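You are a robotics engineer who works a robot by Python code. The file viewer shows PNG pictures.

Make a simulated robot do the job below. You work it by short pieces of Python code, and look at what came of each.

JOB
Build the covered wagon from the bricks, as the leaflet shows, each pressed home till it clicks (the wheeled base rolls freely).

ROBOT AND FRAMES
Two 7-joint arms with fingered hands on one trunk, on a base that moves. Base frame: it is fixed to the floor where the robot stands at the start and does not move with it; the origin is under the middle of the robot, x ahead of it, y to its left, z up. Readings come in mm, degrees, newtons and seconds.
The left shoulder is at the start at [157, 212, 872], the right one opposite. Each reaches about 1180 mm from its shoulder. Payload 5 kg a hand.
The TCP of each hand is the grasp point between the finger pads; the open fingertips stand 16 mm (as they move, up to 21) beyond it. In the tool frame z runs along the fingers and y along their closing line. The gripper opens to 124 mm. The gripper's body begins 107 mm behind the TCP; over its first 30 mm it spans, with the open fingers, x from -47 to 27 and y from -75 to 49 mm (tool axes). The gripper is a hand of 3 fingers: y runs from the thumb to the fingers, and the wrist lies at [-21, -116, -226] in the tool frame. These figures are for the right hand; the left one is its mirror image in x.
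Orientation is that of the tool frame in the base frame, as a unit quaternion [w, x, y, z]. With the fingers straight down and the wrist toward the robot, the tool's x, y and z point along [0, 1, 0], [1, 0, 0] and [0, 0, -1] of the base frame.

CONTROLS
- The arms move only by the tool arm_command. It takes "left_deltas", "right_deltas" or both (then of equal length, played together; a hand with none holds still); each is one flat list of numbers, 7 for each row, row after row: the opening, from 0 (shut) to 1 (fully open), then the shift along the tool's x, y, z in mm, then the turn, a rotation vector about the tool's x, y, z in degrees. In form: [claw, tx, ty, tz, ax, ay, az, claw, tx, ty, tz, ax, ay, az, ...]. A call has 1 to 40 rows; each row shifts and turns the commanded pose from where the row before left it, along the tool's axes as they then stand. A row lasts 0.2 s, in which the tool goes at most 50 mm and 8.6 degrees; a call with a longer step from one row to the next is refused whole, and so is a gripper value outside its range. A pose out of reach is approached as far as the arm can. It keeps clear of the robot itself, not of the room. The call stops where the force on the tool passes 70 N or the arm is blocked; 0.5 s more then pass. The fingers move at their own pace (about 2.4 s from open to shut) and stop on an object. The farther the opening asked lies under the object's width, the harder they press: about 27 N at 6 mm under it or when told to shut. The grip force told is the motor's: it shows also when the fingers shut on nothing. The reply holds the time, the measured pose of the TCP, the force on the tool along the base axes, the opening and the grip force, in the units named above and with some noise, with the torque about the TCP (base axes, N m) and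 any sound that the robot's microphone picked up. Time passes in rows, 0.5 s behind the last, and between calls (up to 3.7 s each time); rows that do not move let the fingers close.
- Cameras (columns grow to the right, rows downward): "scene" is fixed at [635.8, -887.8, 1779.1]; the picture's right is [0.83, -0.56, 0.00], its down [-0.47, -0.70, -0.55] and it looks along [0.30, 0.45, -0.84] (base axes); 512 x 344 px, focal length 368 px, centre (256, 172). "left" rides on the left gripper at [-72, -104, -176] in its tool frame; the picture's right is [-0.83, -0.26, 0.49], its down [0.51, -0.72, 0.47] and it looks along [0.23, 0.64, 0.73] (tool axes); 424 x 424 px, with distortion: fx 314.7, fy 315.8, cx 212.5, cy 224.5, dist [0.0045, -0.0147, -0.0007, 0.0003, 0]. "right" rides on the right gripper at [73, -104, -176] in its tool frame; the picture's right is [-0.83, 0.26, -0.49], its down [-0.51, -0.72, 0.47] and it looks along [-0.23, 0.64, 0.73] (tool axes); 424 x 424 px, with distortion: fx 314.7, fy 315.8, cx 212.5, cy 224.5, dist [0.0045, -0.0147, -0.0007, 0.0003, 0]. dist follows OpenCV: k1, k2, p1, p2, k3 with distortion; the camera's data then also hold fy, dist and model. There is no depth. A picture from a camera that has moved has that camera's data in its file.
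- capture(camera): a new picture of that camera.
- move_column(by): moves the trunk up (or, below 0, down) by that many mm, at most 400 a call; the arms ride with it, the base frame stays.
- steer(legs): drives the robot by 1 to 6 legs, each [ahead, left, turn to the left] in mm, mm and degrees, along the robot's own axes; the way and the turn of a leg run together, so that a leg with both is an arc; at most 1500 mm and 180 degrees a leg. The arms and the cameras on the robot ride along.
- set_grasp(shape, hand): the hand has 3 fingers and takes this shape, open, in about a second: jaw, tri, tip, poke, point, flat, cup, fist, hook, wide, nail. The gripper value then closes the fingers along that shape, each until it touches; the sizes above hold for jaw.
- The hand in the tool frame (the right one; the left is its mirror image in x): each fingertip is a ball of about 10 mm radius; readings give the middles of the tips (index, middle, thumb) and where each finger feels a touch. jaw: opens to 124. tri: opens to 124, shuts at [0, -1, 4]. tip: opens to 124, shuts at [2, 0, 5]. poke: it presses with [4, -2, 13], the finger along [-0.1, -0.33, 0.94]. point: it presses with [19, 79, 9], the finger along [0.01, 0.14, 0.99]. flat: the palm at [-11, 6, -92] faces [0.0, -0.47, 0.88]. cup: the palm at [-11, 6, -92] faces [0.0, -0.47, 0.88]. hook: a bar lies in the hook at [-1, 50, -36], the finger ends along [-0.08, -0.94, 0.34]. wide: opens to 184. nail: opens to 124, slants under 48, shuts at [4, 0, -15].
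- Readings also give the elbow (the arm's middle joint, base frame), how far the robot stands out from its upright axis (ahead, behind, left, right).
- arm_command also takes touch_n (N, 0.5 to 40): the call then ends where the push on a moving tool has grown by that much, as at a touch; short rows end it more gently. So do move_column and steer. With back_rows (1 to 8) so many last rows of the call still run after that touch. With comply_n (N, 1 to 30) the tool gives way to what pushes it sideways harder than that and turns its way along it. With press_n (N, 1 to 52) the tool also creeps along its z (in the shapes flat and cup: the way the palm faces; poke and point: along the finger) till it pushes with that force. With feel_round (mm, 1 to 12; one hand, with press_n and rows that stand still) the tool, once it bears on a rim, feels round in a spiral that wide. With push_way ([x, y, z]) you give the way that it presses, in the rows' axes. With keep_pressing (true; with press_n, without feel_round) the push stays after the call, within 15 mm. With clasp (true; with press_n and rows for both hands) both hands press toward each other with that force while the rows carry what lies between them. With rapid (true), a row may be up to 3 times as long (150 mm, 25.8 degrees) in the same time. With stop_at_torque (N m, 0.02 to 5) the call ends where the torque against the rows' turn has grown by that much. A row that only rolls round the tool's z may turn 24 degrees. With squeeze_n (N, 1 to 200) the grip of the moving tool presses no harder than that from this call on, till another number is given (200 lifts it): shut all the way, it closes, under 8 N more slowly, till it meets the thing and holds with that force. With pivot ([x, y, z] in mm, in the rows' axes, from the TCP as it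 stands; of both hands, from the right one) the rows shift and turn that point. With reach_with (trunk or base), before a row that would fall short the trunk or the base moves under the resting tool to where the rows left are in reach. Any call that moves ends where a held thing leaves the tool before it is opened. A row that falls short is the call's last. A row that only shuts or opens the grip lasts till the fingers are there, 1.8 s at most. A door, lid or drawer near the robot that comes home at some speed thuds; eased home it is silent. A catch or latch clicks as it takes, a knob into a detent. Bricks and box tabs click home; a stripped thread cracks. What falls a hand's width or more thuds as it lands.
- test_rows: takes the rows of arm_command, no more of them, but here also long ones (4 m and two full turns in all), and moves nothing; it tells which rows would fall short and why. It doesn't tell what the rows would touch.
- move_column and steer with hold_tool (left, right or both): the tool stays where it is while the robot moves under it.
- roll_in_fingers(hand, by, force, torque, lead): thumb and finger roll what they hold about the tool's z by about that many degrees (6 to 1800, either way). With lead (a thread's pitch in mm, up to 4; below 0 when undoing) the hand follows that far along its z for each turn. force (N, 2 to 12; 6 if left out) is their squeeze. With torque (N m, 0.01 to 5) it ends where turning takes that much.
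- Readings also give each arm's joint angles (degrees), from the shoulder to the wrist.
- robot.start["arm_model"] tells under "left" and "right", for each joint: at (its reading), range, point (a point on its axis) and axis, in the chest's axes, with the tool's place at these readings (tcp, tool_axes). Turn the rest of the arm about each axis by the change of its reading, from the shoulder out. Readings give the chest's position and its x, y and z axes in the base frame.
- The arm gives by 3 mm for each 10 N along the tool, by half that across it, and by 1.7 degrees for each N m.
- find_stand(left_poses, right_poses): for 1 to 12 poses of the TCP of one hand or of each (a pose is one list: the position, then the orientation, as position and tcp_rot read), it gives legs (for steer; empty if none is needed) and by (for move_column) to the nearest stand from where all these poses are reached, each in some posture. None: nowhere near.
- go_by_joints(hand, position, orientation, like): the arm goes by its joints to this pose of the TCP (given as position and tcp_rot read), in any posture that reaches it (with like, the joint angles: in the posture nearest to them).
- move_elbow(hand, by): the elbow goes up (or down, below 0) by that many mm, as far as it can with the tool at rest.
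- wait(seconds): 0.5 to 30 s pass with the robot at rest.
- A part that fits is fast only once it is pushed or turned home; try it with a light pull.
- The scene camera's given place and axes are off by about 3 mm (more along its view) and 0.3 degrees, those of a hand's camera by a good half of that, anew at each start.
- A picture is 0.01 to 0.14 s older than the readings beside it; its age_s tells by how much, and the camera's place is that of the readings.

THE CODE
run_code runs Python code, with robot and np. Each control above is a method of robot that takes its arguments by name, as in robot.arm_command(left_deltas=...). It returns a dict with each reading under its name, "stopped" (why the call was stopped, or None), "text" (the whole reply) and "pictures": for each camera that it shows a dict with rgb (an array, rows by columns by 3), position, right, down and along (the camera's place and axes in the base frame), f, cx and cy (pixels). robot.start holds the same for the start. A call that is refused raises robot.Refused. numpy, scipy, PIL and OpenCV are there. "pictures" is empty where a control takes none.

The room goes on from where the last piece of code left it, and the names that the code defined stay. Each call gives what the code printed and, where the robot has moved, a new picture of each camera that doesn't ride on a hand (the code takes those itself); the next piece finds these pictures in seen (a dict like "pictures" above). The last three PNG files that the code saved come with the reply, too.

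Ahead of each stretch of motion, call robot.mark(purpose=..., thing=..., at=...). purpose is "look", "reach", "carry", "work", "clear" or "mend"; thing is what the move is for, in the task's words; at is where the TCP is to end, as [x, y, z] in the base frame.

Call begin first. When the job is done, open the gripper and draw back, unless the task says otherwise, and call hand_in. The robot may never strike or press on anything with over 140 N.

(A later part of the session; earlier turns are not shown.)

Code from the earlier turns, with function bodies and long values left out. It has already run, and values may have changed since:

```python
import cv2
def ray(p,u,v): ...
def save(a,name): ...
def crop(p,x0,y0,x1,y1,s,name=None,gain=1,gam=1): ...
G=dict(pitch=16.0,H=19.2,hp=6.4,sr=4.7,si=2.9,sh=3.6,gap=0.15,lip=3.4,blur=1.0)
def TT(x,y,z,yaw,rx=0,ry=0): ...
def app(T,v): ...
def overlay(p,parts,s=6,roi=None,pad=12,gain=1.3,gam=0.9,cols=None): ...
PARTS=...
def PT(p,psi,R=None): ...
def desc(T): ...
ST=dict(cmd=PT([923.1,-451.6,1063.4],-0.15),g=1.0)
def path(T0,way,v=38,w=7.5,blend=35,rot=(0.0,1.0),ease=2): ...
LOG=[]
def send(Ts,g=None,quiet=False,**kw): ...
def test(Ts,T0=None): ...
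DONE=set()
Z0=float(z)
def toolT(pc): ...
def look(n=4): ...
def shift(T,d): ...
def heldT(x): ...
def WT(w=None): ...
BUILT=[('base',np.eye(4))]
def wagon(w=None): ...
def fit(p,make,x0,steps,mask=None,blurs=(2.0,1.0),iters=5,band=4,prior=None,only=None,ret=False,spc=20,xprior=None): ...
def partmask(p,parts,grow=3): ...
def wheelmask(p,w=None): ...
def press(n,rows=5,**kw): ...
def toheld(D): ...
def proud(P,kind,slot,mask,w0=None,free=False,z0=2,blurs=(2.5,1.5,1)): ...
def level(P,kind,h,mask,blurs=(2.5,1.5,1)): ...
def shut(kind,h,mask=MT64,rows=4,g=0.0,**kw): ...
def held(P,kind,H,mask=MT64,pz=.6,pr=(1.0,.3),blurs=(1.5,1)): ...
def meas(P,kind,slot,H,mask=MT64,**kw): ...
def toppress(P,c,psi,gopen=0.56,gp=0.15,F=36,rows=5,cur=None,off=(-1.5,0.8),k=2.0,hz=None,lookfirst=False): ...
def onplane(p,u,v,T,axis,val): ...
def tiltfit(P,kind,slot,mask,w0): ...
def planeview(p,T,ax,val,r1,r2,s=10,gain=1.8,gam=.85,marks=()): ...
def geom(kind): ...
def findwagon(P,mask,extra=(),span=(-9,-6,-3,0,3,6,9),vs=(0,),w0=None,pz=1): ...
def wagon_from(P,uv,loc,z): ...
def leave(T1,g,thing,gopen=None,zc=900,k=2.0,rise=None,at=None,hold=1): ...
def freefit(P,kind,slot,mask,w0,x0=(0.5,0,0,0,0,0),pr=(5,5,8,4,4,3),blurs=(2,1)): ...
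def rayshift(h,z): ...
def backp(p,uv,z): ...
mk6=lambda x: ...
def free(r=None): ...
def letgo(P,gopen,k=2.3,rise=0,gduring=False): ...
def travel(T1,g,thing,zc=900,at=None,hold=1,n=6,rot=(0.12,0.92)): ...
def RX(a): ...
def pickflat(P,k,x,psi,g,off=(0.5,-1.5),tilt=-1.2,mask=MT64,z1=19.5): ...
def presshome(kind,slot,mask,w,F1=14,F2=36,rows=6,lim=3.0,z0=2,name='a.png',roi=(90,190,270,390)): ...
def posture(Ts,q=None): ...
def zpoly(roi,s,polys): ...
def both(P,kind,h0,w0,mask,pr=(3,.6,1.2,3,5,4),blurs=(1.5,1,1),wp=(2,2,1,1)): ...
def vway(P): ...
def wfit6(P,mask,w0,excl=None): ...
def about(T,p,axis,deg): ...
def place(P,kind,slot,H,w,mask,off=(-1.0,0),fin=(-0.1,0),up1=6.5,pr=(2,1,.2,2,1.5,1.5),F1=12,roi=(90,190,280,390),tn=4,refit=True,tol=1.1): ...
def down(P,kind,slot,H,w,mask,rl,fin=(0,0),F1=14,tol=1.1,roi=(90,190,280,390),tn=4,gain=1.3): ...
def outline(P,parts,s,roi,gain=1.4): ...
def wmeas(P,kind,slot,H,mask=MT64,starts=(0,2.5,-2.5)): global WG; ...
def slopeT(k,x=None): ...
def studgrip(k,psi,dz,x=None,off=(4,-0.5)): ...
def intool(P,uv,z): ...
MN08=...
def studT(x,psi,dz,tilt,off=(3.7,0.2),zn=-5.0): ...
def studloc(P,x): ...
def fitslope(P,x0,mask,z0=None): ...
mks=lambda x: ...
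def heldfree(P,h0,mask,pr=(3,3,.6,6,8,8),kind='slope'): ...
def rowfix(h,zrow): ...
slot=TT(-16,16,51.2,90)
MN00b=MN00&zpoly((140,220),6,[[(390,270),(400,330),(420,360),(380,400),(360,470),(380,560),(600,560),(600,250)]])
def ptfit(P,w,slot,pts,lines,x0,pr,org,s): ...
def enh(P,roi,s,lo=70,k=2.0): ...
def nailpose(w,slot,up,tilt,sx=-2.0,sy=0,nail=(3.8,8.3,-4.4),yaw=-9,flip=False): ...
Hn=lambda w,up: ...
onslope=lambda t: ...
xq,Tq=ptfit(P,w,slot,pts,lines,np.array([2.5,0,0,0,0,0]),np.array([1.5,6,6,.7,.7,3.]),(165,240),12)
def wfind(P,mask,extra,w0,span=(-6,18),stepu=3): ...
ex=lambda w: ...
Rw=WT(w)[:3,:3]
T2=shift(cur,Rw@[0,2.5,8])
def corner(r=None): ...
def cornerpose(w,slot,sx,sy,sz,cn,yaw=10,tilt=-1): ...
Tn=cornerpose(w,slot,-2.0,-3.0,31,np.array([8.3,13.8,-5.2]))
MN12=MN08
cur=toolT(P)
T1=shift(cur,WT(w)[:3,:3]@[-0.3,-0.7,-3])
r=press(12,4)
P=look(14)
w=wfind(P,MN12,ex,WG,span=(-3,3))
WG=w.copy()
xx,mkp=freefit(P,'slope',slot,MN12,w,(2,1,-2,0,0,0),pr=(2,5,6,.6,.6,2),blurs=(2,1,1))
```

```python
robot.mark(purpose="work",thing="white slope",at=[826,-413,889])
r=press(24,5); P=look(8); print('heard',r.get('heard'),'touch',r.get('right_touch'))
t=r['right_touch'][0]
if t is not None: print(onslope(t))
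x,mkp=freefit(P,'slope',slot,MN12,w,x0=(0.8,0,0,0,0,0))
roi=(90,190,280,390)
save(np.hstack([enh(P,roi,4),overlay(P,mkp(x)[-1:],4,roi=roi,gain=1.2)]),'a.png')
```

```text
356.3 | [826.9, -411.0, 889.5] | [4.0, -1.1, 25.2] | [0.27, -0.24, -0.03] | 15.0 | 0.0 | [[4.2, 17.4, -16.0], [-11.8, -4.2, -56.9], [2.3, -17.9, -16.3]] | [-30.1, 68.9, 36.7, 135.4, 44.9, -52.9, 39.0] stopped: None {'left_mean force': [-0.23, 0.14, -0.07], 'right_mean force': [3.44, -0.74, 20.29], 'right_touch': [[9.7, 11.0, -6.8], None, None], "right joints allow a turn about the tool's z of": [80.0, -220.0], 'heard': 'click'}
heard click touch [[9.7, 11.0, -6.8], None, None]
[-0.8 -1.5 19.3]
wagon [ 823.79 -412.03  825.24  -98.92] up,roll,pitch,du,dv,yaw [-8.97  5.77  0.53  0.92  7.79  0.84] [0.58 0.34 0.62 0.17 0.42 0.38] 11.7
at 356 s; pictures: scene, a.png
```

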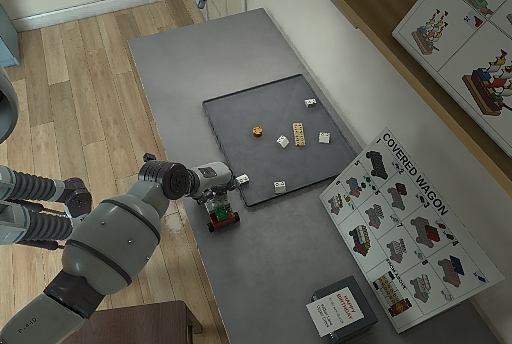

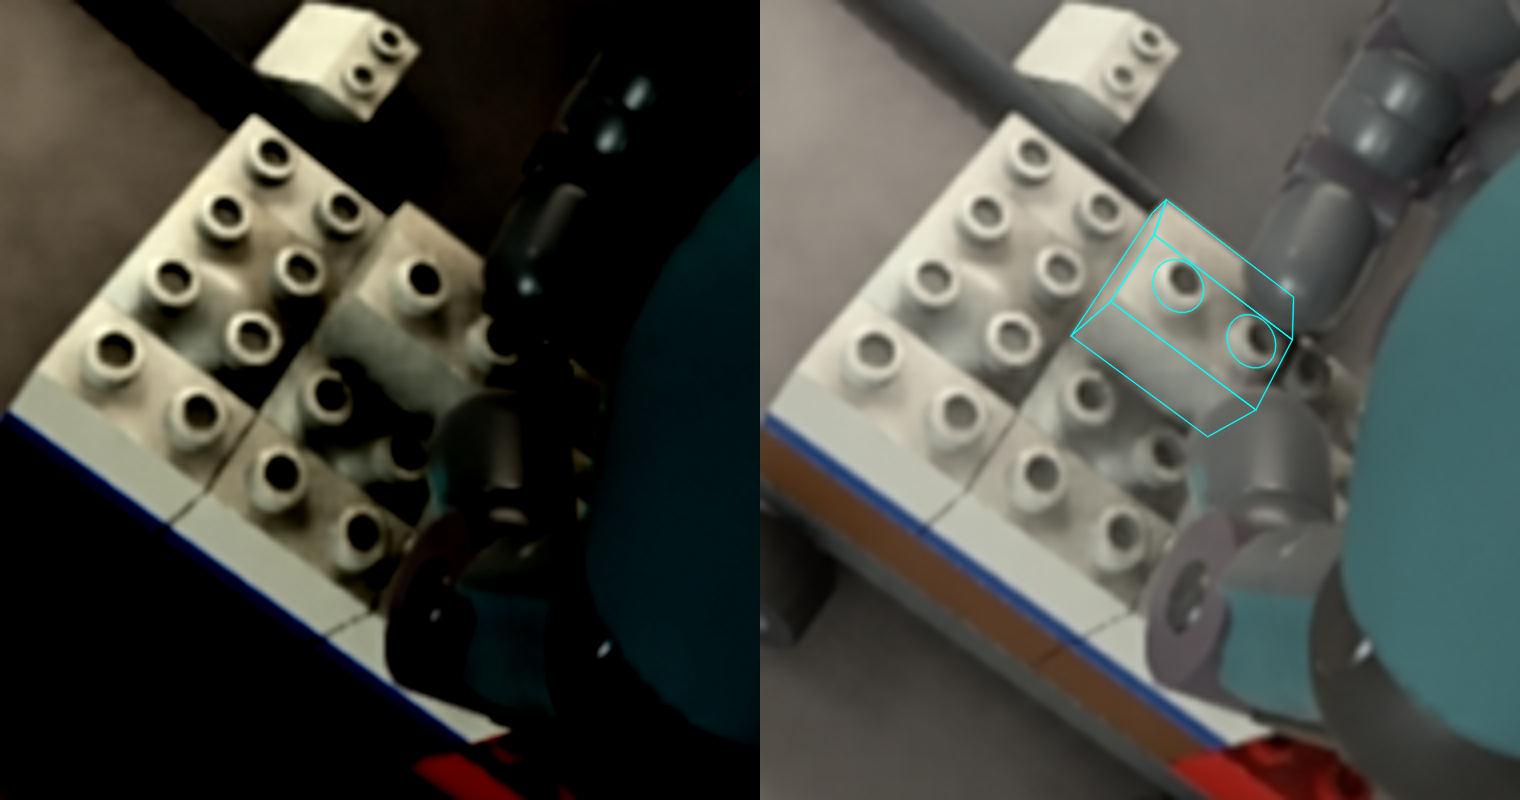

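```python
x=proud(P,'slope',slot,MN12,w,free=False,z0=0.3,blurs=(1.5,1))
roi=(90,190,280,390)
save(overlay(P,[('slope',WT(x[:4])@TT(0,0,x[4],0)@slot)],6,roi=roi,gain=1.2),'a.png')
last=None
for i,r in enumerate(LOG):
    if r.get('right_shape')=='tip' and r.get('right_touch') and any(t is not None for t in r['right_touch']):
        key=round(r['right_grip_width'])
        if key!=last or r.get('heard'):
            print(i,r['clock'],r['right_position'][2],r['right_grip_width'],r['right_finger_force'],r['right_contact_force'][2],[r['right_fingertips'][0],r['right_fingertips'][2]],r['right_touch'],r.get('heard'))
        last=key
```

```text
wagon [ 823.76 -412.02  825.31  -98.9 ] part up [0.87] [0.14] 11.7
13 35.8 833.0 51.6 0.0 6.5 [[1.3, 34.1, 6.5], [0.2, -38.9, 4.1]] [[0.7, 30.2, 9.5], None, None] None
17 47.3 882.9 48.4 27.1 0.5 [[0.7, 33.3, 5.3], [0.5, -38.0, 4.6]] [[1.3, 29.3, 5.1], None, [-0.7, -34.2, 4.6]] None
21 52.9 851.9 48.7 27.5 26.0 [[0.7, 33.3, 5.3], [0.2, -37.6, 3.0]] [[0.8, 30.0, 5.9], None, [0.6, -32.9, 3.2]] None
22 53.9 859.9 48.1 26.7 -0.1 [[0.7, 33.3, 5.3], [-0.1, -37.4, 2.3]] [[0.7, 30.1, 5.2], None, [-0.1, -34.0, 4.1]] None
25 57.1 851.7 48.7 27.1 30.0 [[0.7, 33.3, 5.3], [-0.1, -37.4, 2.3]] [[0.9, 30.5, 5.0], None, [1.5, -34.9, 4.6]] None
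30 65.4 867.2 12.1 2.2 32.5 [[3.0, 12.5, 3.6], [0.8, -11.9, 2.3]] [[4.6, 12.9, 14.0], None, [-1.6, -11.8, 12.3]] click
34 76.0 880.0 47.8 26.8 0.6 [[-0.7, 33.2, 5.3], [0.4, -36.6, 4.7]] [[-0.1, 30.3, 4.8], None, [0.7, -32.8, 4.5]] None
37 80.4 841.4 49.0 27.2 18.3 [[-0.1, 33.2, 3.3], [0.1, -38.1, 5.0]] [[-0.6, 31.1, 4.2], None, [0.3, -32.8, 3.8]] None
40 86.5 867.4 17.1 0.0 34.5 [[3.4, 14.1, 3.2], [0.9, -16.7, 2.8]] [[6.7, 17.1, 14.5], None, [3.1, -19.4, 15.2]] click
43 93.6 821.3 48.8 27.4 -0.4 [[1.1, 33.1, 5.8], [-0.5, -37.0, 3.1]] [[1.7, 31.0, 5.2], None, [-1.5, -32.7, 3.2]] None
44 97.4 881.5 47.6 26.9 -1.0 [[0.3, 33.2, 4.5], [-1.6, -36.3, 4.2]] [[0.4, 29.6, 5.2], None, [-1.2, -33.3, 3.5]] None
45 98.8 857.3 47.3 26.8 -1.0 [[0.3, 33.2, 4.5], [-1.9, -37.5, 2.3]] [[0.5, 29.8, 5.2], None, [-2.8, -32.9, 3.6]] None
50 106.9 867.3 17.2 0.0 27.0 [[2.6, 13.8, 3.7], [-0.4, -14.1, 1.8]] [[4.5, 18.4, 10.8], None, [3.9, -17.3, 12.0]] None
51 108.0 867.5 15.0 0.1 38.0 [[2.7, 13.6, 3.9], [0.4, -15.2, 3.3]] [[4.2, 18.6, 12.0], None, [3.6, -18.7, 11.1]] None
53 110.4 872.2 18.9 0.1 15.7 [[1.8, 19.5, 5.3], [0.5, -19.4, 4.5]] [[6.4, 21.3, 17.0], None, [5.0, -24.8, 15.9]] None
54 112.0 870.6 18.2 0.1 38.2 [[4.6, 9.1, 1.8], [0.1, -14.2, 1.5]] [[8.7, 10.9, 13.8], None, [6.0, -17.4, 13.7]] None
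57 127.1 867.9 13.9 3.2 16.5 [[3.0, 15.3, 5.1], [-0.2, -15.6, 3.2]] [[4.2, 18.1, 13.6], None, [2.1, -18.8, 15.1]] None
58 128.4 867.0 11.5 4.9 35.5 [[2.5, 11.0, 3.8], [0.1, -15.4, 2.7]] [[5.0, 13.1, 14.8], None, [3.5, -18.5, 15.0]] click
75 159.1 880.6 107.4 0.1 44.2 [[0.0, 69.7, 3.2], [0.1, -57.9, 4.9]] [None, None, [-1.3, -61.2, 12.1]] None
79 170.1 858.9 53.4 27.1 0.0 [[-0.5, 36.8, 5.0], [0.5, -39.3, 2.9]] [[0.2, 31.0, 3.9], None, [0.5, -33.0, 2.8]] None
80 172.0 900.1 53.5 26.8 -1.4 [[-0.5, 36.8, 5.0], [0.5, -39.3, 2.9]] [[0.5, 31.0, 4.9], None, [-0.4, -33.2, 3.3]] None
82 175.8 845.0 53.2 27.3 -0.1 [[-0.5, 36.8, 5.0], [0.5, -39.3, 2.9]] [[-0.1, 31.8, 5.1], None, [0.2, -33.3, 2.8]] None
87 185.3 822.9 34.7 24.1 3.6 [[1.1, 29.4, 6.2], [0.0, -29.3, 4.3]] [[-4.7, 31.2, 15.3], None, [-3.3, -30.0, 12.0]] None
88 186.7 834.6 30.5 27.1 -0.1 [[4.6, 26.6, 6.3], [-0.8, -29.7, 4.4]] [[-2.8, 29.9, 15.5], None, [-7.9, -32.0, 13.3]] None
89 188.3 856.1 34.2 10.6 -0.6 [[0.9, 28.1, 4.8], [0.2, -29.6, 4.2]] [[-5.8, 29.9, 14.0], None, [-6.2, -32.0, 12.6]] None
94 196.4 869.5 35.4 10.1 34.9 [[1.9, 26.8, 5.1], [0.0, -31.1, 3.7]] [[-3.3, 28.8, 12.8], None, [-4.4, -31.6, 12.0]] click
99 206.1 821.6 43.1 4.2 6.0 [[1.2, 31.8, 4.9], [-0.1, -28.6, 2.4]] [None, None, [-2.1, -29.2, 11.5]] None
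100 208.0 844.6 41.4 9.8 -0.4 [[1.2, 31.8, 4.9], [-0.1, -28.6, 2.4]] [[-5.9, 32.0, 14.0], None, [-6.3, -29.7, 13.4]] None
101 211.9 882.6 40.5 9.8 -0.3 [[1.1, 31.5, 4.5], [-0.1, -28.6, 2.4]] [[-6.9, 32.6, 14.8], None, [-7.0, -30.4, 14.0]] None
105 216.1 871.6 40.7 9.8 13.7 [[1.1, 31.5, 4.5], [0.4, -29.2, 4.1]] [[-2.6, 31.7, 12.9], None, [-5.7, -30.1, 13.6]] None
106 217.6 868.6 42.1 9.8 34.9 [[1.2, 31.0, 3.6], [0.1, -29.5, 3.3]] [[-2.7, 32.1, 12.2], None, [-3.0, -29.9, 12.7]] click
109 223.5 822.5 27.5 5.3 2.3 [[1.9, 19.6, 3.5], [-0.3, -20.6, 2.2]] [[2.3, 14.5, 11.4], None, [-0.7, -14.9, 9.0]] None
110 225.0 824.6 20.4 1.4 5.6 [[1.6, 18.7, 4.5], [-0.8, -20.2, 2.8]] [[2.5, 15.3, 11.7], None, [-0.9, -13.0, 10.3]] None
111 226.5 825.1 19.4 5.2 6.0 [[4.1, 15.4, 4.4], [-0.1, -19.5, 2.7]] [[3.3, 16.3, 11.7], None, [-1.5, -13.0, 9.0]] None
113 232.7 823.3 4.3 14.1 5.2 [[4.1, 13.2, 6.4], [1.0, -14.2, 3.6]] [[-2.5, 15.7, 14.4], None, [-3.8, -14.3, 11.1]] None
114 234.3 848.3 2.4 4.2 0.6 [[4.2, 12.4, 5.9], [-0.4, -14.8, 3.4]] [[-3.7, 14.0, 16.6], None, [-5.6, -16.4, 13.1]] None
115 237.5 890.5 4.0 9.6 1.1 [[2.8, 11.1, 5.7], [-1.2, -15.2, 4.4]] [[-3.8, 12.9, 15.0], None, [-7.7, -18.3, 15.7]] None
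119 242.5 871.8 4.2 9.9 26.9 [[2.8, 11.1, 5.7], [0.2, -16.3, 3.4]] [[-1.7, 13.0, 14.7], None, [-1.1, -18.8, 14.9]] click
124 251.9 822.7 24.7 27.4 0.1 [[2.1, 21.8, 4.7], [-0.6, -24.9, 3.1]] [[1.8, 13.9, 5.7], None, [0.2, -16.7, 3.1]] None
127 258.3 879.0 24.4 27.2 0.2 [[2.1, 21.8, 4.7], [1.2, -25.3, 3.2]] [[2.2, 15.2, 5.0], None, [0.8, -16.3, 2.6]] None
128 259.5 875.3 25.0 27.1 10.4 [[2.1, 21.8, 4.7], [1.2, -24.4, 3.2]] [[2.0, 15.1, 5.1], None, [0.3, -17.1, 3.4]] None
129 260.6 874.1 25.6 26.9 20.0 [[2.1, 21.8, 4.7], [1.2, -24.4, 3.2]] [[1.9, 14.5, 4.4], None, [1.5, -17.4, 3.2]] click
133 268.6 822.2 55.3 26.4 -0.6 [[0.6, 37.4, 4.5], [0.3, -39.1, 2.1]] [[1.1, 32.7, 5.1], None, [-0.3, -32.0, 3.1]] None
136 274.1 877.0 54.5 27.1 -0.3 [[0.6, 37.4, 4.5], [1.2, -38.2, 3.8]] [[1.5, 32.0, 4.4], None, [1.5, -32.0, 3.8]] None
137 275.3 874.3 54.9 27.3 8.5 [[0.6, 37.4, 4.5], [1.2, -38.2, 3.8]] [[0.5, 31.9, 4.4], None, [0.1, -31.6, 4.5]] click
151 298.1 875.1 54.9 27.1 18.2 [[-0.9, 37.5, 5.4], [-0.2, -39.7, 4.4]] [[-0.1, 32.1, 5.2], None, [0.6, -32.3, 3.3]] click
155 306.7 822.2 55.5 27.5 0.5 [[1.2, 38.2, 5.1], [0.4, -38.8, 4.3]] [[0.4, 31.9, 4.9], None, [0.2, -32.5, 3.6]] None
156 310.9 890.4 55.1 26.5 -0.7 [[0.0, 38.5, 5.2], [0.4, -38.8, 4.3]] [[0.1, 31.7, 5.3], None, [1.1, -31.0, 4.3]] None
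161 316.6 874.5 54.9 27.0 20.0 [[0.0, 38.5, 5.2], [-0.3, -39.2, 3.3]] [[-0.2, 31.8, 5.4], None, [0.0, -30.9, 2.8]] click
at 356 s; pictures: a.png
```

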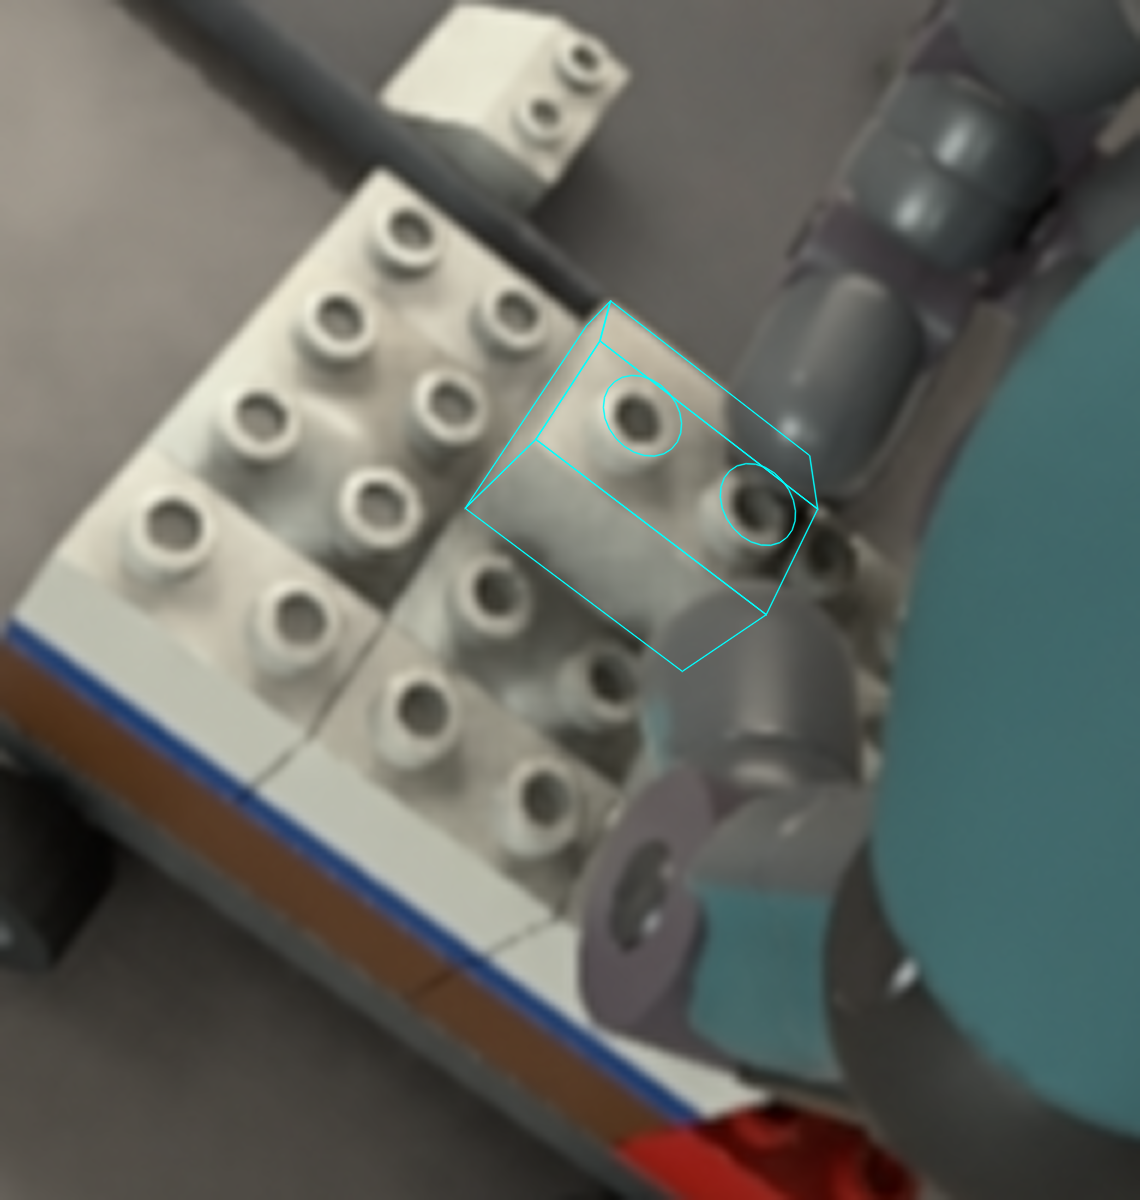

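```python
w=x[:4].copy(); WG=w.copy()
for i,r in enumerate(LOG):
    if r.get('right_shape')=='nail' and i>160:
        print(i,r['clock'],r['right_position'],r['right_grip_width'],r['right_finger_force'],r['right_contact_force'][2],[r['right_fingertips'][0],r['right_fingertips'][2]],r.get('right_touch'),r.get('heard'))
print(G)
cur=toolT(P)
for k,psi in [('s6',72),('s1',59),('s2',142),('s5',155),('s3',200),('s3',100),('s1',-21),('s3',-80)]:
    v=PARTS[k]; T1=PT([v[1],v[2],Z0+20],psi)
    mid=PT([(v[1]+cur[0,3])/2,(v[2]+cur[1,3])/2,920],psi/2)
    Ts=[shift(cur,[0,0,30]),mid,shift(T1,[0,0,60]),T1]
    print(k,psi,test(Ts,cur)[:300].replace('\n',' / '))
```

```text
164 320.6 [831.9, -359.8, 913.7] 111.7 0.0 -0.1 [[0.2, 66.7, 4.7], [-0.5, -72.3, 2.4]] None None
165 324.6 [1046.5, -190.7, 842.2] 8.3 0.0 -0.1 [[6.4, 14.5, -14.0], [2.9, -15.2, -17.2]] None None
166 326.1 [1049.8, -187.5, 826.9] 0.0 5.2 0.3 [[6.5, 7.4, -13.8], [2.6, -8.8, -16.9]] None None
167 327.2 [1046.2, -186.0, 826.5] 5.1 0.0 -0.2 [[5.8, 13.1, -14.5], [2.7, -13.4, -16.7]] None None
168 328.5 [1046.0, -186.0, 822.9] 5.2 0.1 2.0 [[5.8, 13.1, -14.5], [3.3, -12.7, -16.8]] [None, None, [-2.1, -4.8, -5.5]] None
169 329.2 [1047.0, -188.7, 823.4] 4.8 0.1 1.3 [[5.8, 13.1, -14.5], [3.3, -13.8, -15.8]] [None, None, [-2.0, -5.9, -4.9]] None
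170 330.4 [1046.3, -187.5, 823.6] 5.5 0.0 3.7 [[5.8, 13.1, -14.5], [3.1, -13.2, -16.2]] [None, None, [-2.5, -4.5, -6.1]] None
171 331.5 [1046.4, -189.4, 825.6] 6.8 0.0 -0.7 [[5.8, 13.1, -14.5], [2.6, -14.9, -16.3]] None None
172 333.2 [1045.8, -190.7, 819.2] 7.0 0.2 0.7 [[5.8, 14.2, -14.3], [3.3, -13.7, -17.4]] [None, None, [-2.9, -7.1, -6.0]] None
173 334.7 [1045.7, -190.7, 819.0] 2.7 3.6 -0.1 [[6.0, 10.7, -14.8], [2.1, -11.9, -17.2]] [[9.7, 3.7, -6.1], None, [7.3, -6.3, -7.0]] None
174 336.2 [1044.7, -189.0, 828.5] 2.4 5.0 0.3 [[6.0, 10.7, -14.8], [2.1, -11.9, -17.2]] [[10.0, 4.3, -5.5], None, [9.9, -5.6, -7.0]] None
175 339.7 [835.9, -390.3, 904.7] 1.1 4.9 0.6 [[6.0, 10.7, -14.8], [2.9, -11.0, -16.1]] [[9.7, 3.7, -6.5], None, [9.4, -4.9, -5.3]] None
176 340.9 [832.3, -390.2, 898.0] 1.1 5.2 -0.2 [[6.0, 10.7, -14.8], [2.9, -11.0, -16.1]] [[9.7, 3.6, -6.7], None, [9.8, -4.4, -5.7]] None
177 342.5 [834.2, -391.6, 893.7] 0.2 7.9 0.7 [[6.0, 9.3, -15.4], [2.1, -11.2, -15.6]] [[7.7, 2.9, -5.7], None, [9.7, -6.1, -5.8]] None
178 344.2 [833.5, -391.2, 894.0] 6.4 0.0 -0.4 [[6.4, 13.1, -15.1], [2.1, -14.3, -16.3]] None None
179 345.2 [833.6, -390.8, 895.9] 6.9 0.1 -0.8 [[6.4, 13.1, -15.1], [2.3, -14.2, -15.5]] None None
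180 345.8 [829.1, -390.9, 896.4] 6.9 0.0 0.2 [[6.2, 14.0, -14.9], [2.3, -14.2, -15.5]] None None
181 347.4 [831.1, -390.1, 892.0] 5.9 0.0 11.0 [[5.0, 13.0, -15.0], [2.3, -14.2, -15.5]] [[8.3, 9.6, -6.1], None, None] None
182 349.3 [823.9, -400.5, 896.5] 7.0 0.0 1.8 [[5.0, 13.0, -15.0], [2.3, -14.2, -15.5]] [[3.5, 8.0, -6.5], None, None] None
183 350.2 [827.3, -403.0, 903.6] 6.8 0.0 -0.5 [[5.7, 13.4, -14.1], [2.3, -14.2, -15.5]] None None
184 351.9 [824.8, -411.8, 902.8] 12.5 0.0 0.1 [[5.3, 17.3, -14.0], [2.3, -17.9, -16.3]] None None
185 353.4 [824.7, -412.0, 898.2] 14.1 0.1 1.9 [[4.7, 17.6, -14.4], [2.3, -17.9, -16.3]] [[5.6, 10.3, -5.1], None, None] None
186 354.8 [826.4, -413.5, 891.3] 14.5 0.1 10.9 [[5.1, 17.6, -15.2], [2.3, -17.9, -16.3]] [[10.7, 12.9, -6.3], None, None] None
187 356.3 [826.9, -411.0, 889.5] 15.0 0.0 25.2 [[4.2, 17.4, -16.0], [2.3, -17.9, -16.3]] [[9.7, 11.0, -6.8], None, None] click
{'pitch': 16.0, 'H': 19.2, 'hp': 6.4, 'sr': 4.75, 'si': 2.8, 'sh': 4.5, 'gap': 0.25, 'lip': 6.7, 'blur': 0.85}
s6 72 every row is in reach / right fingertips at the last pose, as now bent (base frame): [[938.0, -354.0, 827.0], [948.0, -380.0, 868.0], [929.0, -388.0, 827.0]]
s1 59 every row is in reach / right fingertips at the last pose, as now bent (base frame): [[1320.0, -214.0, 820.0], [1324.0, -241.0, 861.0], [1304.0, -245.0, 820.0]]
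s2 142 right hand would fall short: row 3, 4 (row 3: the arm is stretched; short by 57.0 mm and 18.0 degrees; the last pose is in reach with the trunk moved by -300.0 mm; with reach_with the robot looks for a place from which the rows are in reach) / right fingertips at the last pose, as now bent (base frame
s5 155 every row is in reach / right fingertips at the last pose, as now bent (base frame): [[1000.0, -458.0, 827.0], [1027.0, -452.0, 867.0], [1032.0, -471.0, 826.0]]
s3 200 right hand would fall short: row 4 (row 4: joint 6, 7 at its end (1 is at the shoulder); short by 60.0 mm and 0.0 degrees; another posture of the arm reaches the last pose; with reach_with the robot looks for a place from which the rows are in reach) / right fingertips at the last pose, as now bent (b
s3 100 every row is in reach / right fingertips at the last pose, as now bent (base frame): [[1118.0, -306.0, 824.0], [1139.0, -325.0, 865.0], [1126.0, -341.0, 824.0]]
s1 -21 every row is in reach / right fingertips at the last pose, as now bent (base frame): [[1333.0, -232.0, 820.0], [1307.0, -240.0, 861.0], [1300.0, -221.0, 820.0]]
s3 -80 every row is in reach / right fingertips at the last pose, as now bent (base frame): [[1134.0, -338.0, 824.0], [1114.0, -319.0, 865.0], [1125.0, -304.0, 824.0]]
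at 356 s; pictures: scene
```

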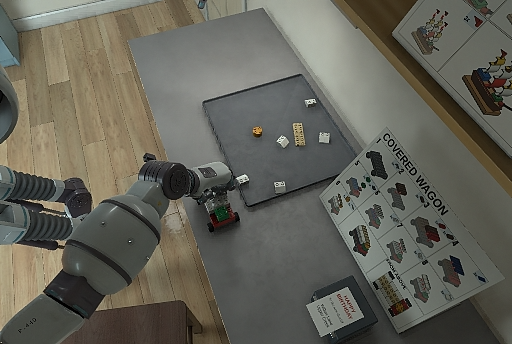

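```python
def nailT(S,sy=-5,dz=0,psi_rel=-10,tilt=-1,flip=False,nc=(3.9,0.0,-5.5)):
    """tool pose with the middle between the nails' edges dz over the slope's top face, on the stud row at sy"""
    c=app(S,np.array([-8,sy,19.2+dz])); hd=np.degrees(np.arctan2(S[1,0],S[0,0]))
    T=PT([0,0,0],hd+psi_rel+(180 if flip else 0))@RX(tilt); T[:3,3]=c-T[:3,:3]@np.array(nc); return T
S6=TT(941.5,-369.8,Z0,82); A=nailT(S6,dz=25)
for nm,sl,fl in [('far-48',TT(-48,16,51.2,90),False),('far16',TT(16,16,51.2,90),False),('nearmid',TT(-16,-16,51.2,-90),True)]:
    B=nailT(WT(w)@sl,sy=5 if fl else -5,flip=fl)
    Ts=[shift(cur,[0,0,20]),shift(A,[0,0,60]),A,shift(A,[0,0,60]),shift(B,[0,0,25]),shift(B,[0,0,10]),shift(B,[0,0,-8])]
    print(nm,desc(B),test(Ts,cur)[:400].replace('\n',' / '))
```

```text
far-48 [ 837.14 -374.5   890.22  -18.9    -1.      0.  ] every row is in reach / right fingertips at the last pose, as now bent (base frame): [[852.0, -376.0, 887.0], [825.0, -385.0, 928.0], [818.0, -367.0, 887.0]]
far16 [ 827.24 -437.73  890.22  -18.9    -1.      0.  ] every row is in reach / right fingertips at the last pose, as now bent (base frame): [[842.0, -439.0, 887.0], [815.0, -448.0, 928.0], [808.0, -430.0, 887.0]]
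nearmid [ 816.38 -403.64  890.22  -18.9    -1.      0.  ] every row is in reach / right fingertips at the last pose, as now bent (base frame): [[831.0, -405.0, 887.0], [805.0, -414.0, 928.0], [797.0, -396.0, 887.0]]
at 356 s; pictures: scene
```

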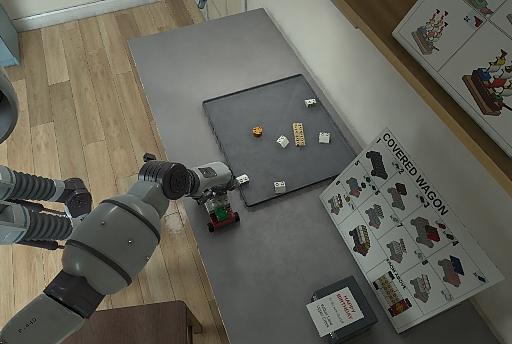

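```python
letgo(P,0.12,rise=14,gduring=True)
BUILT.append(('slope',slot)); DONE.add('s4')
k='s6'; v=PARTS[k]; S=TT(v[1],v[2],Z0,v[3])
T1=nailT(S,dz=15)
P=travel(T1,0.06,'white slope',zc=925,at=nailT(S)[:3,3],n=8)
print(ST['r']['right_fingertips'])
xs=fitslope(P,v[1:],MN08)
save(np.hstack([crop(P,0,0,424,424,2,gain=1.3),cv2.resize(overlay(P,[('slope',TT(*xs))],6,roi=(130,180,280,330),gain=1.3),(848,848))]),'a.png')
```

```text
letgo [825.5, -413.1, 904.1] [0.2, 0.3, 0.8] 16.1 None None
None None None [0.1, 0.0, -0.2] [-49.2, 106.8, 42.5, 100.8, 133.3, -39.4, -76.7] aim [ 949.1 -379.5  833.    72.1   -1.     0. ] is [ 947.  -381.5  831.3   72.2   -0.4    0.6]
[[6.2, 13.9, -15.7], [-12.8, -4.8, -56.7], [2.7, -15.0, -15.5]]
slope [ 939.04 -368.96  804.92   82.79] 7.4 stud row in tool [9.86 1.61 7.33] by scale [9.66 2.57 8.97] 0.39
at 361 s; pictures: scene, a.png
```

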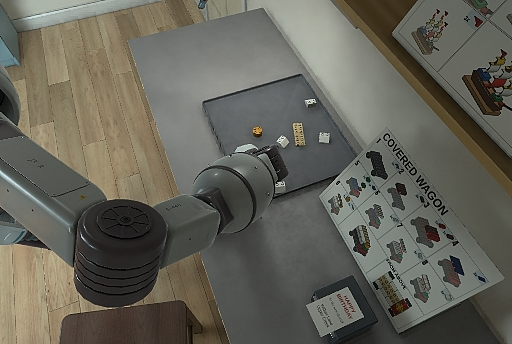

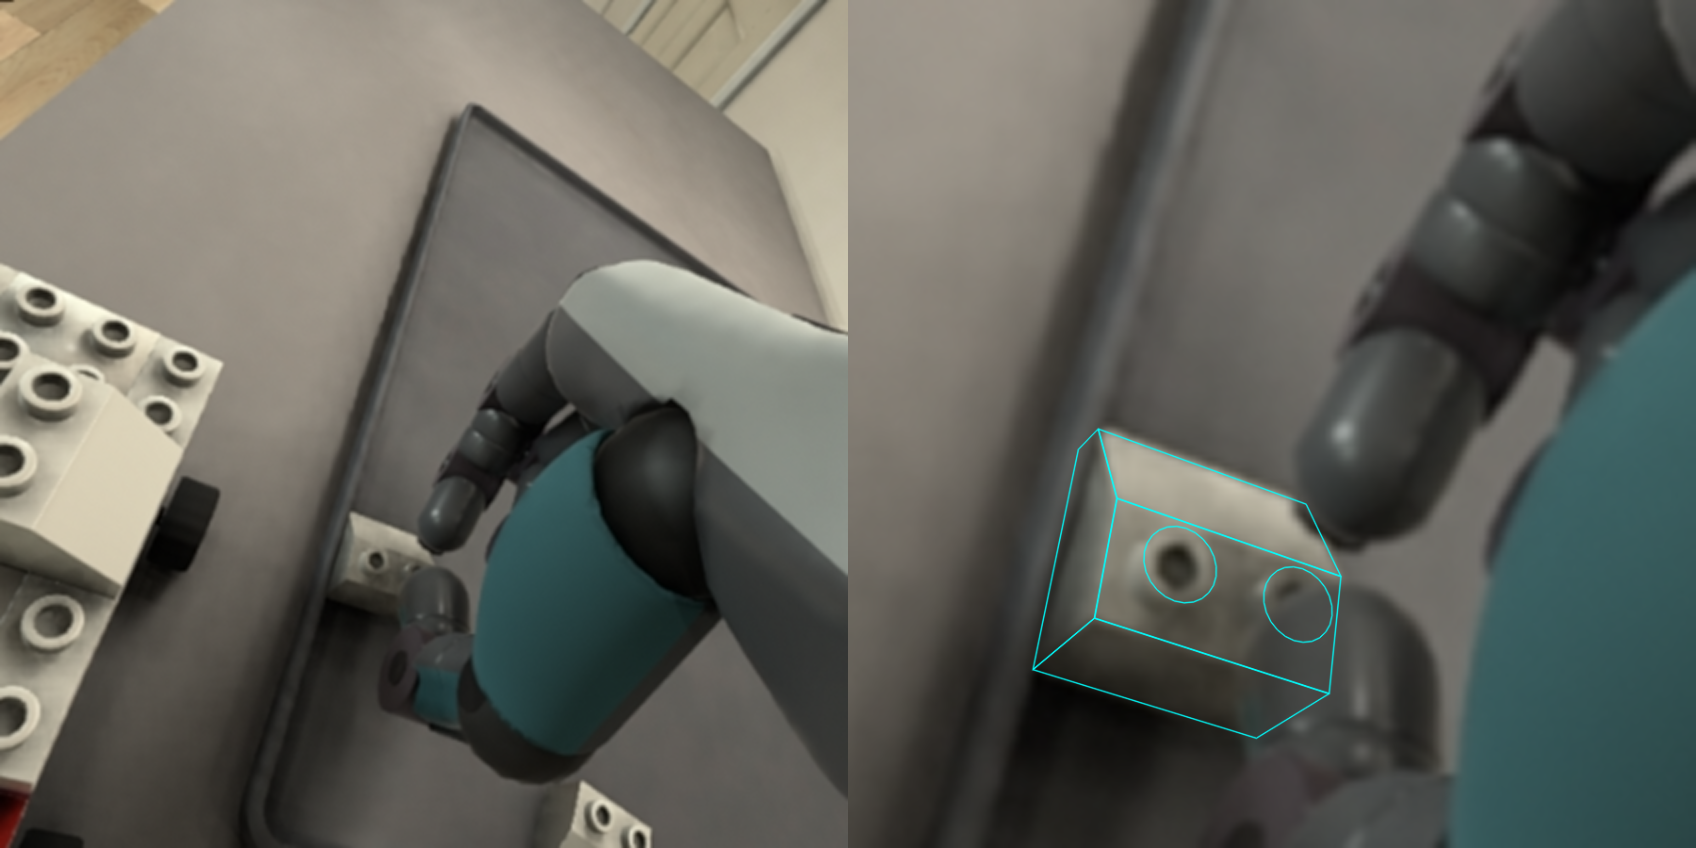

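```python
def nailrel(P,xs,sy=-5):
    """middle between the nails in the slope's frame, relative to the aim on the stud row"""
    S=TT(*xs); q=(np.linalg.inv(S)@toolT(P)@[3.9,-0.2,-5.5,1])[:3]-[-8,sy,19.2]; return q.round(2)
def fitslope2(P,x0,mask):
    zf=Z0+(toolT(P)[2,3]-P['read'][2,3])/2
    x,inf=fit(P,lambda x:[('slope',TT(*x))],[x0[0],x0[1],zf,x0[3]],[.25,.25,.25,.5],mask=mask,blurs=(2,1.3,1),iters=6,prior=[9,9,.02,9])
    x2,inf2=fit(P,lambda x:[('slope',TT(*x))],x,[.25,.25,.25,.5],mask=mask,blurs=(1,),iters=8,prior=[9,9,3,9])
    print('slope',x.round(2),inf['rms'],'nails',nailrel(P,x),'by scale',nailrel(P,x2),inf2['sd'][2]); return x
xs=fitslope2(P,xs,MN08)
ST['cmd']=toolT(P); T1=nailT(TT(*xs),dz=7.0,nc=(3.9,-0.2,-5.5))
Ts=path(ST['cmd'],[T1],v=5,w=3,ease=1); r=send(Ts+[Ts[-1]]); P=look(10)
print(desc(T1),desc(toolT(P)))
xs=fitslope2(P,xs,MN08)
roi=(130,180,280,330)
save(np.hstack([crop(P,*roi,6,gain=1.4),overlay(P,[('slope',TT(*xs))],6,roi=roi,gain=1.4)]),'a.png')
```

```text
slope [ 938.77 -368.92  804.92   82.56] 7.2 nails [-2.97 -0.95 12.75] by scale [-2.88 -1.03 12.55] 0.39
362.1 | [945.3, -378.4, 824.7] | [0.7, 0.3, -0.8] | [0.0, 0.0, 0.0] | 7.6 | 0.0 | [[6.2, 13.9, -15.7], [-12.8, -4.8, -56.7], [2.7, -15.0, -15.5]] | [-50.1, 106.8, 42.7, 101.0, 133.9, -38.8, -78.0] stopped: None {"right joints allow a turn about the tool's z of": [30.0, -140.0]}
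[ 946.5  -378.38  825.63   72.56   -1.      0.  ] [ 944.42 -377.87  825.19   72.7    -0.97    0.43]
slope [ 939.12 -368.41  804.5    82.82] 7.2 nails [-0.34  2.41  7.02] by scale [-0.44  2.36  7.26] 0.53
at 362 s; pictures: scene, a.png
```

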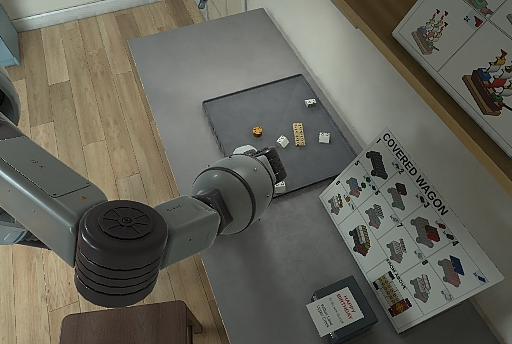

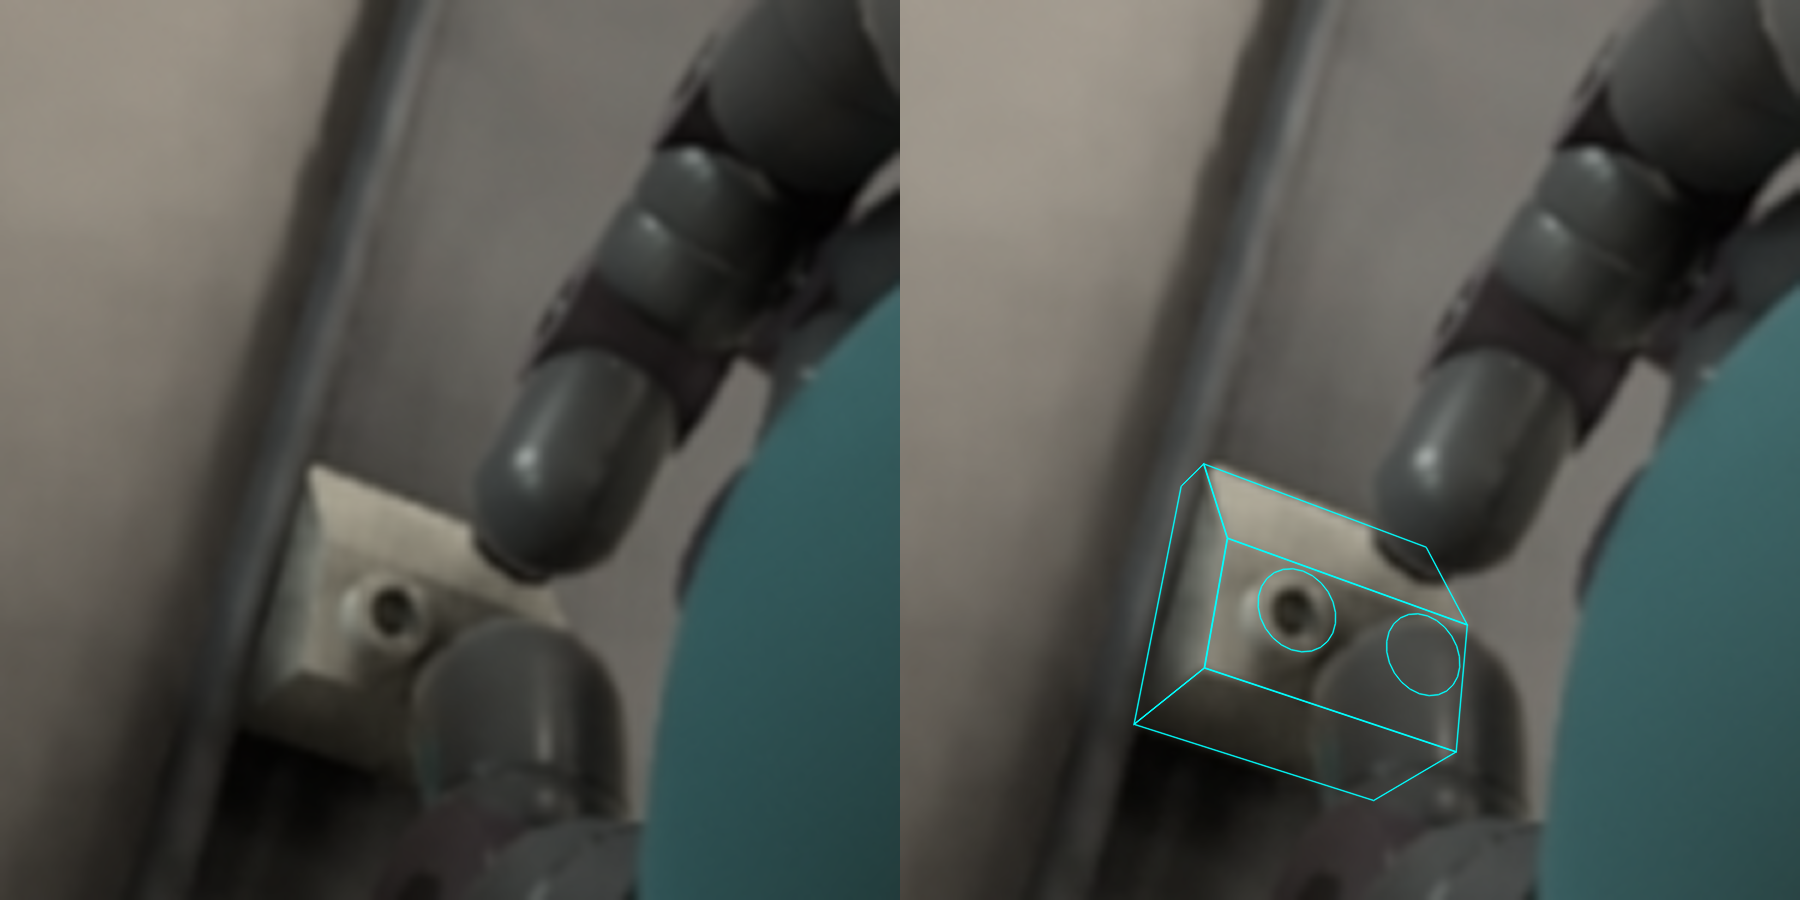

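```python
Ti=np.linalg.inv(toolT(P))
def ontool(P,u,v,z):
    Ti=np.linalg.inv(toolT(P)); d=Ti[:3,:3]@ray(P,u,v); o=app(Ti,np.array(P['position'])); return (o+d*(z-o[2])/d[2]).round(1)
for q in [(474,537),(478,552),(500,570),(525,583),(548,579)]:
    u,vv=130+(q[0]+.5)/6-.5,180+(q[1]+.5)/6-.5
    print(q,ontool(P,u,vv,-5.5),ontool(P,u,vv,-7))
save(enh(P,(195,250,245,300),20,lo=10,k=2.2),'a.png')
```

```text
(474, 537) [ 9.4  9.6 -5.5] [10.   8.6 -7. ]
(478, 552) [ 8.4  8.2 -5.5] [ 9.   7.2 -7. ]
(500, 570) [ 5.2  7.5 -5.5] [ 5.8  6.5 -7. ]
(525, 583) [ 1.9  7.7 -5.5] [ 2.5  6.7 -7. ]
(548, 579) [-0.7  9.7 -5.5] [-0.   8.7 -7. ]
at 362 s; pictures: a.png
```

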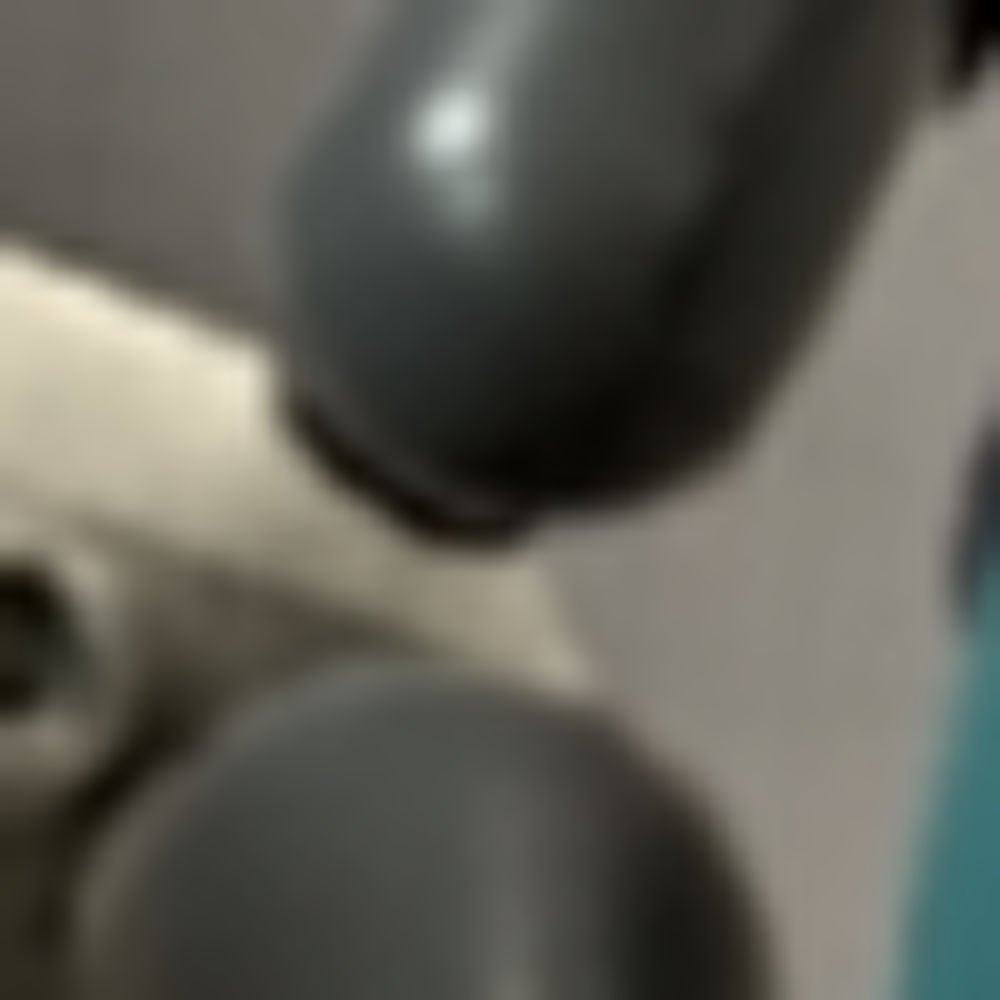

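```python
ST['cmd']=toolT(P); S=TT(*xs)@TT(0.6,0,0,0)
T1=nailT(S,sy=-6,dz=5.2,nc=(3.9,-0.2,-5.5))
Ts=path(ST['cmd'],[T1],v=4,w=3,ease=0)+[shift(T1,[0,0,-1.5*i]) for i in range(1,6)]
r=send(Ts,touch_n=2.5); P=look(10); ST['cmd']=toolT(P)
print(desc(toolT(P)))
xs=fitslope2(P,xs,MN08)
roi=(130,180,280,330)
save(np.hstack([crop(P,*roi,6,gain=1.4),overlay(P,[('slope',TT(*xs))],6,roi=roi,gain=1.4)]),'a.png')
```

```text
364.2 | [949.9, -376.8, 819.4] | [-0.8, -0.2, 1.8] | [-0.03, 0.0, -0.03] | 7.8 | 0.1 | [[6.2, 13.9, -15.7], [-12.8, -4.8, -56.7], [2.7, -15.0, -15.5]] | [-51.3, 107.3, 43.2, 100.4, 134.8, -37.8, -79.4] stopped: stopped in row 7 (right hand): the force on the tool changed by as much as was asked; the commanded pose now lies on the row's line, as far along as the tool got {'right_touch': [None, None, [-1.5, -6.5, -5.6]], "right joints allow a turn about the tool's z of": [30.0, -140.0], 'stopped in row 7 (right hand)': "the force on the tool changed by as much as was asked; the commanded pose now lies on the row's line, as far along as the tool got"}
[ 950.   -376.48  819.6    72.65   -1.35   -0.21]
slope [ 938.97 -366.86  804.35   81.91] 9.6 nails [ 0.34 -3.35  1.53] by scale [ 1.68 -4.15 -0.59] 0.48
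at 364 s; pictures: scene, a.png
```

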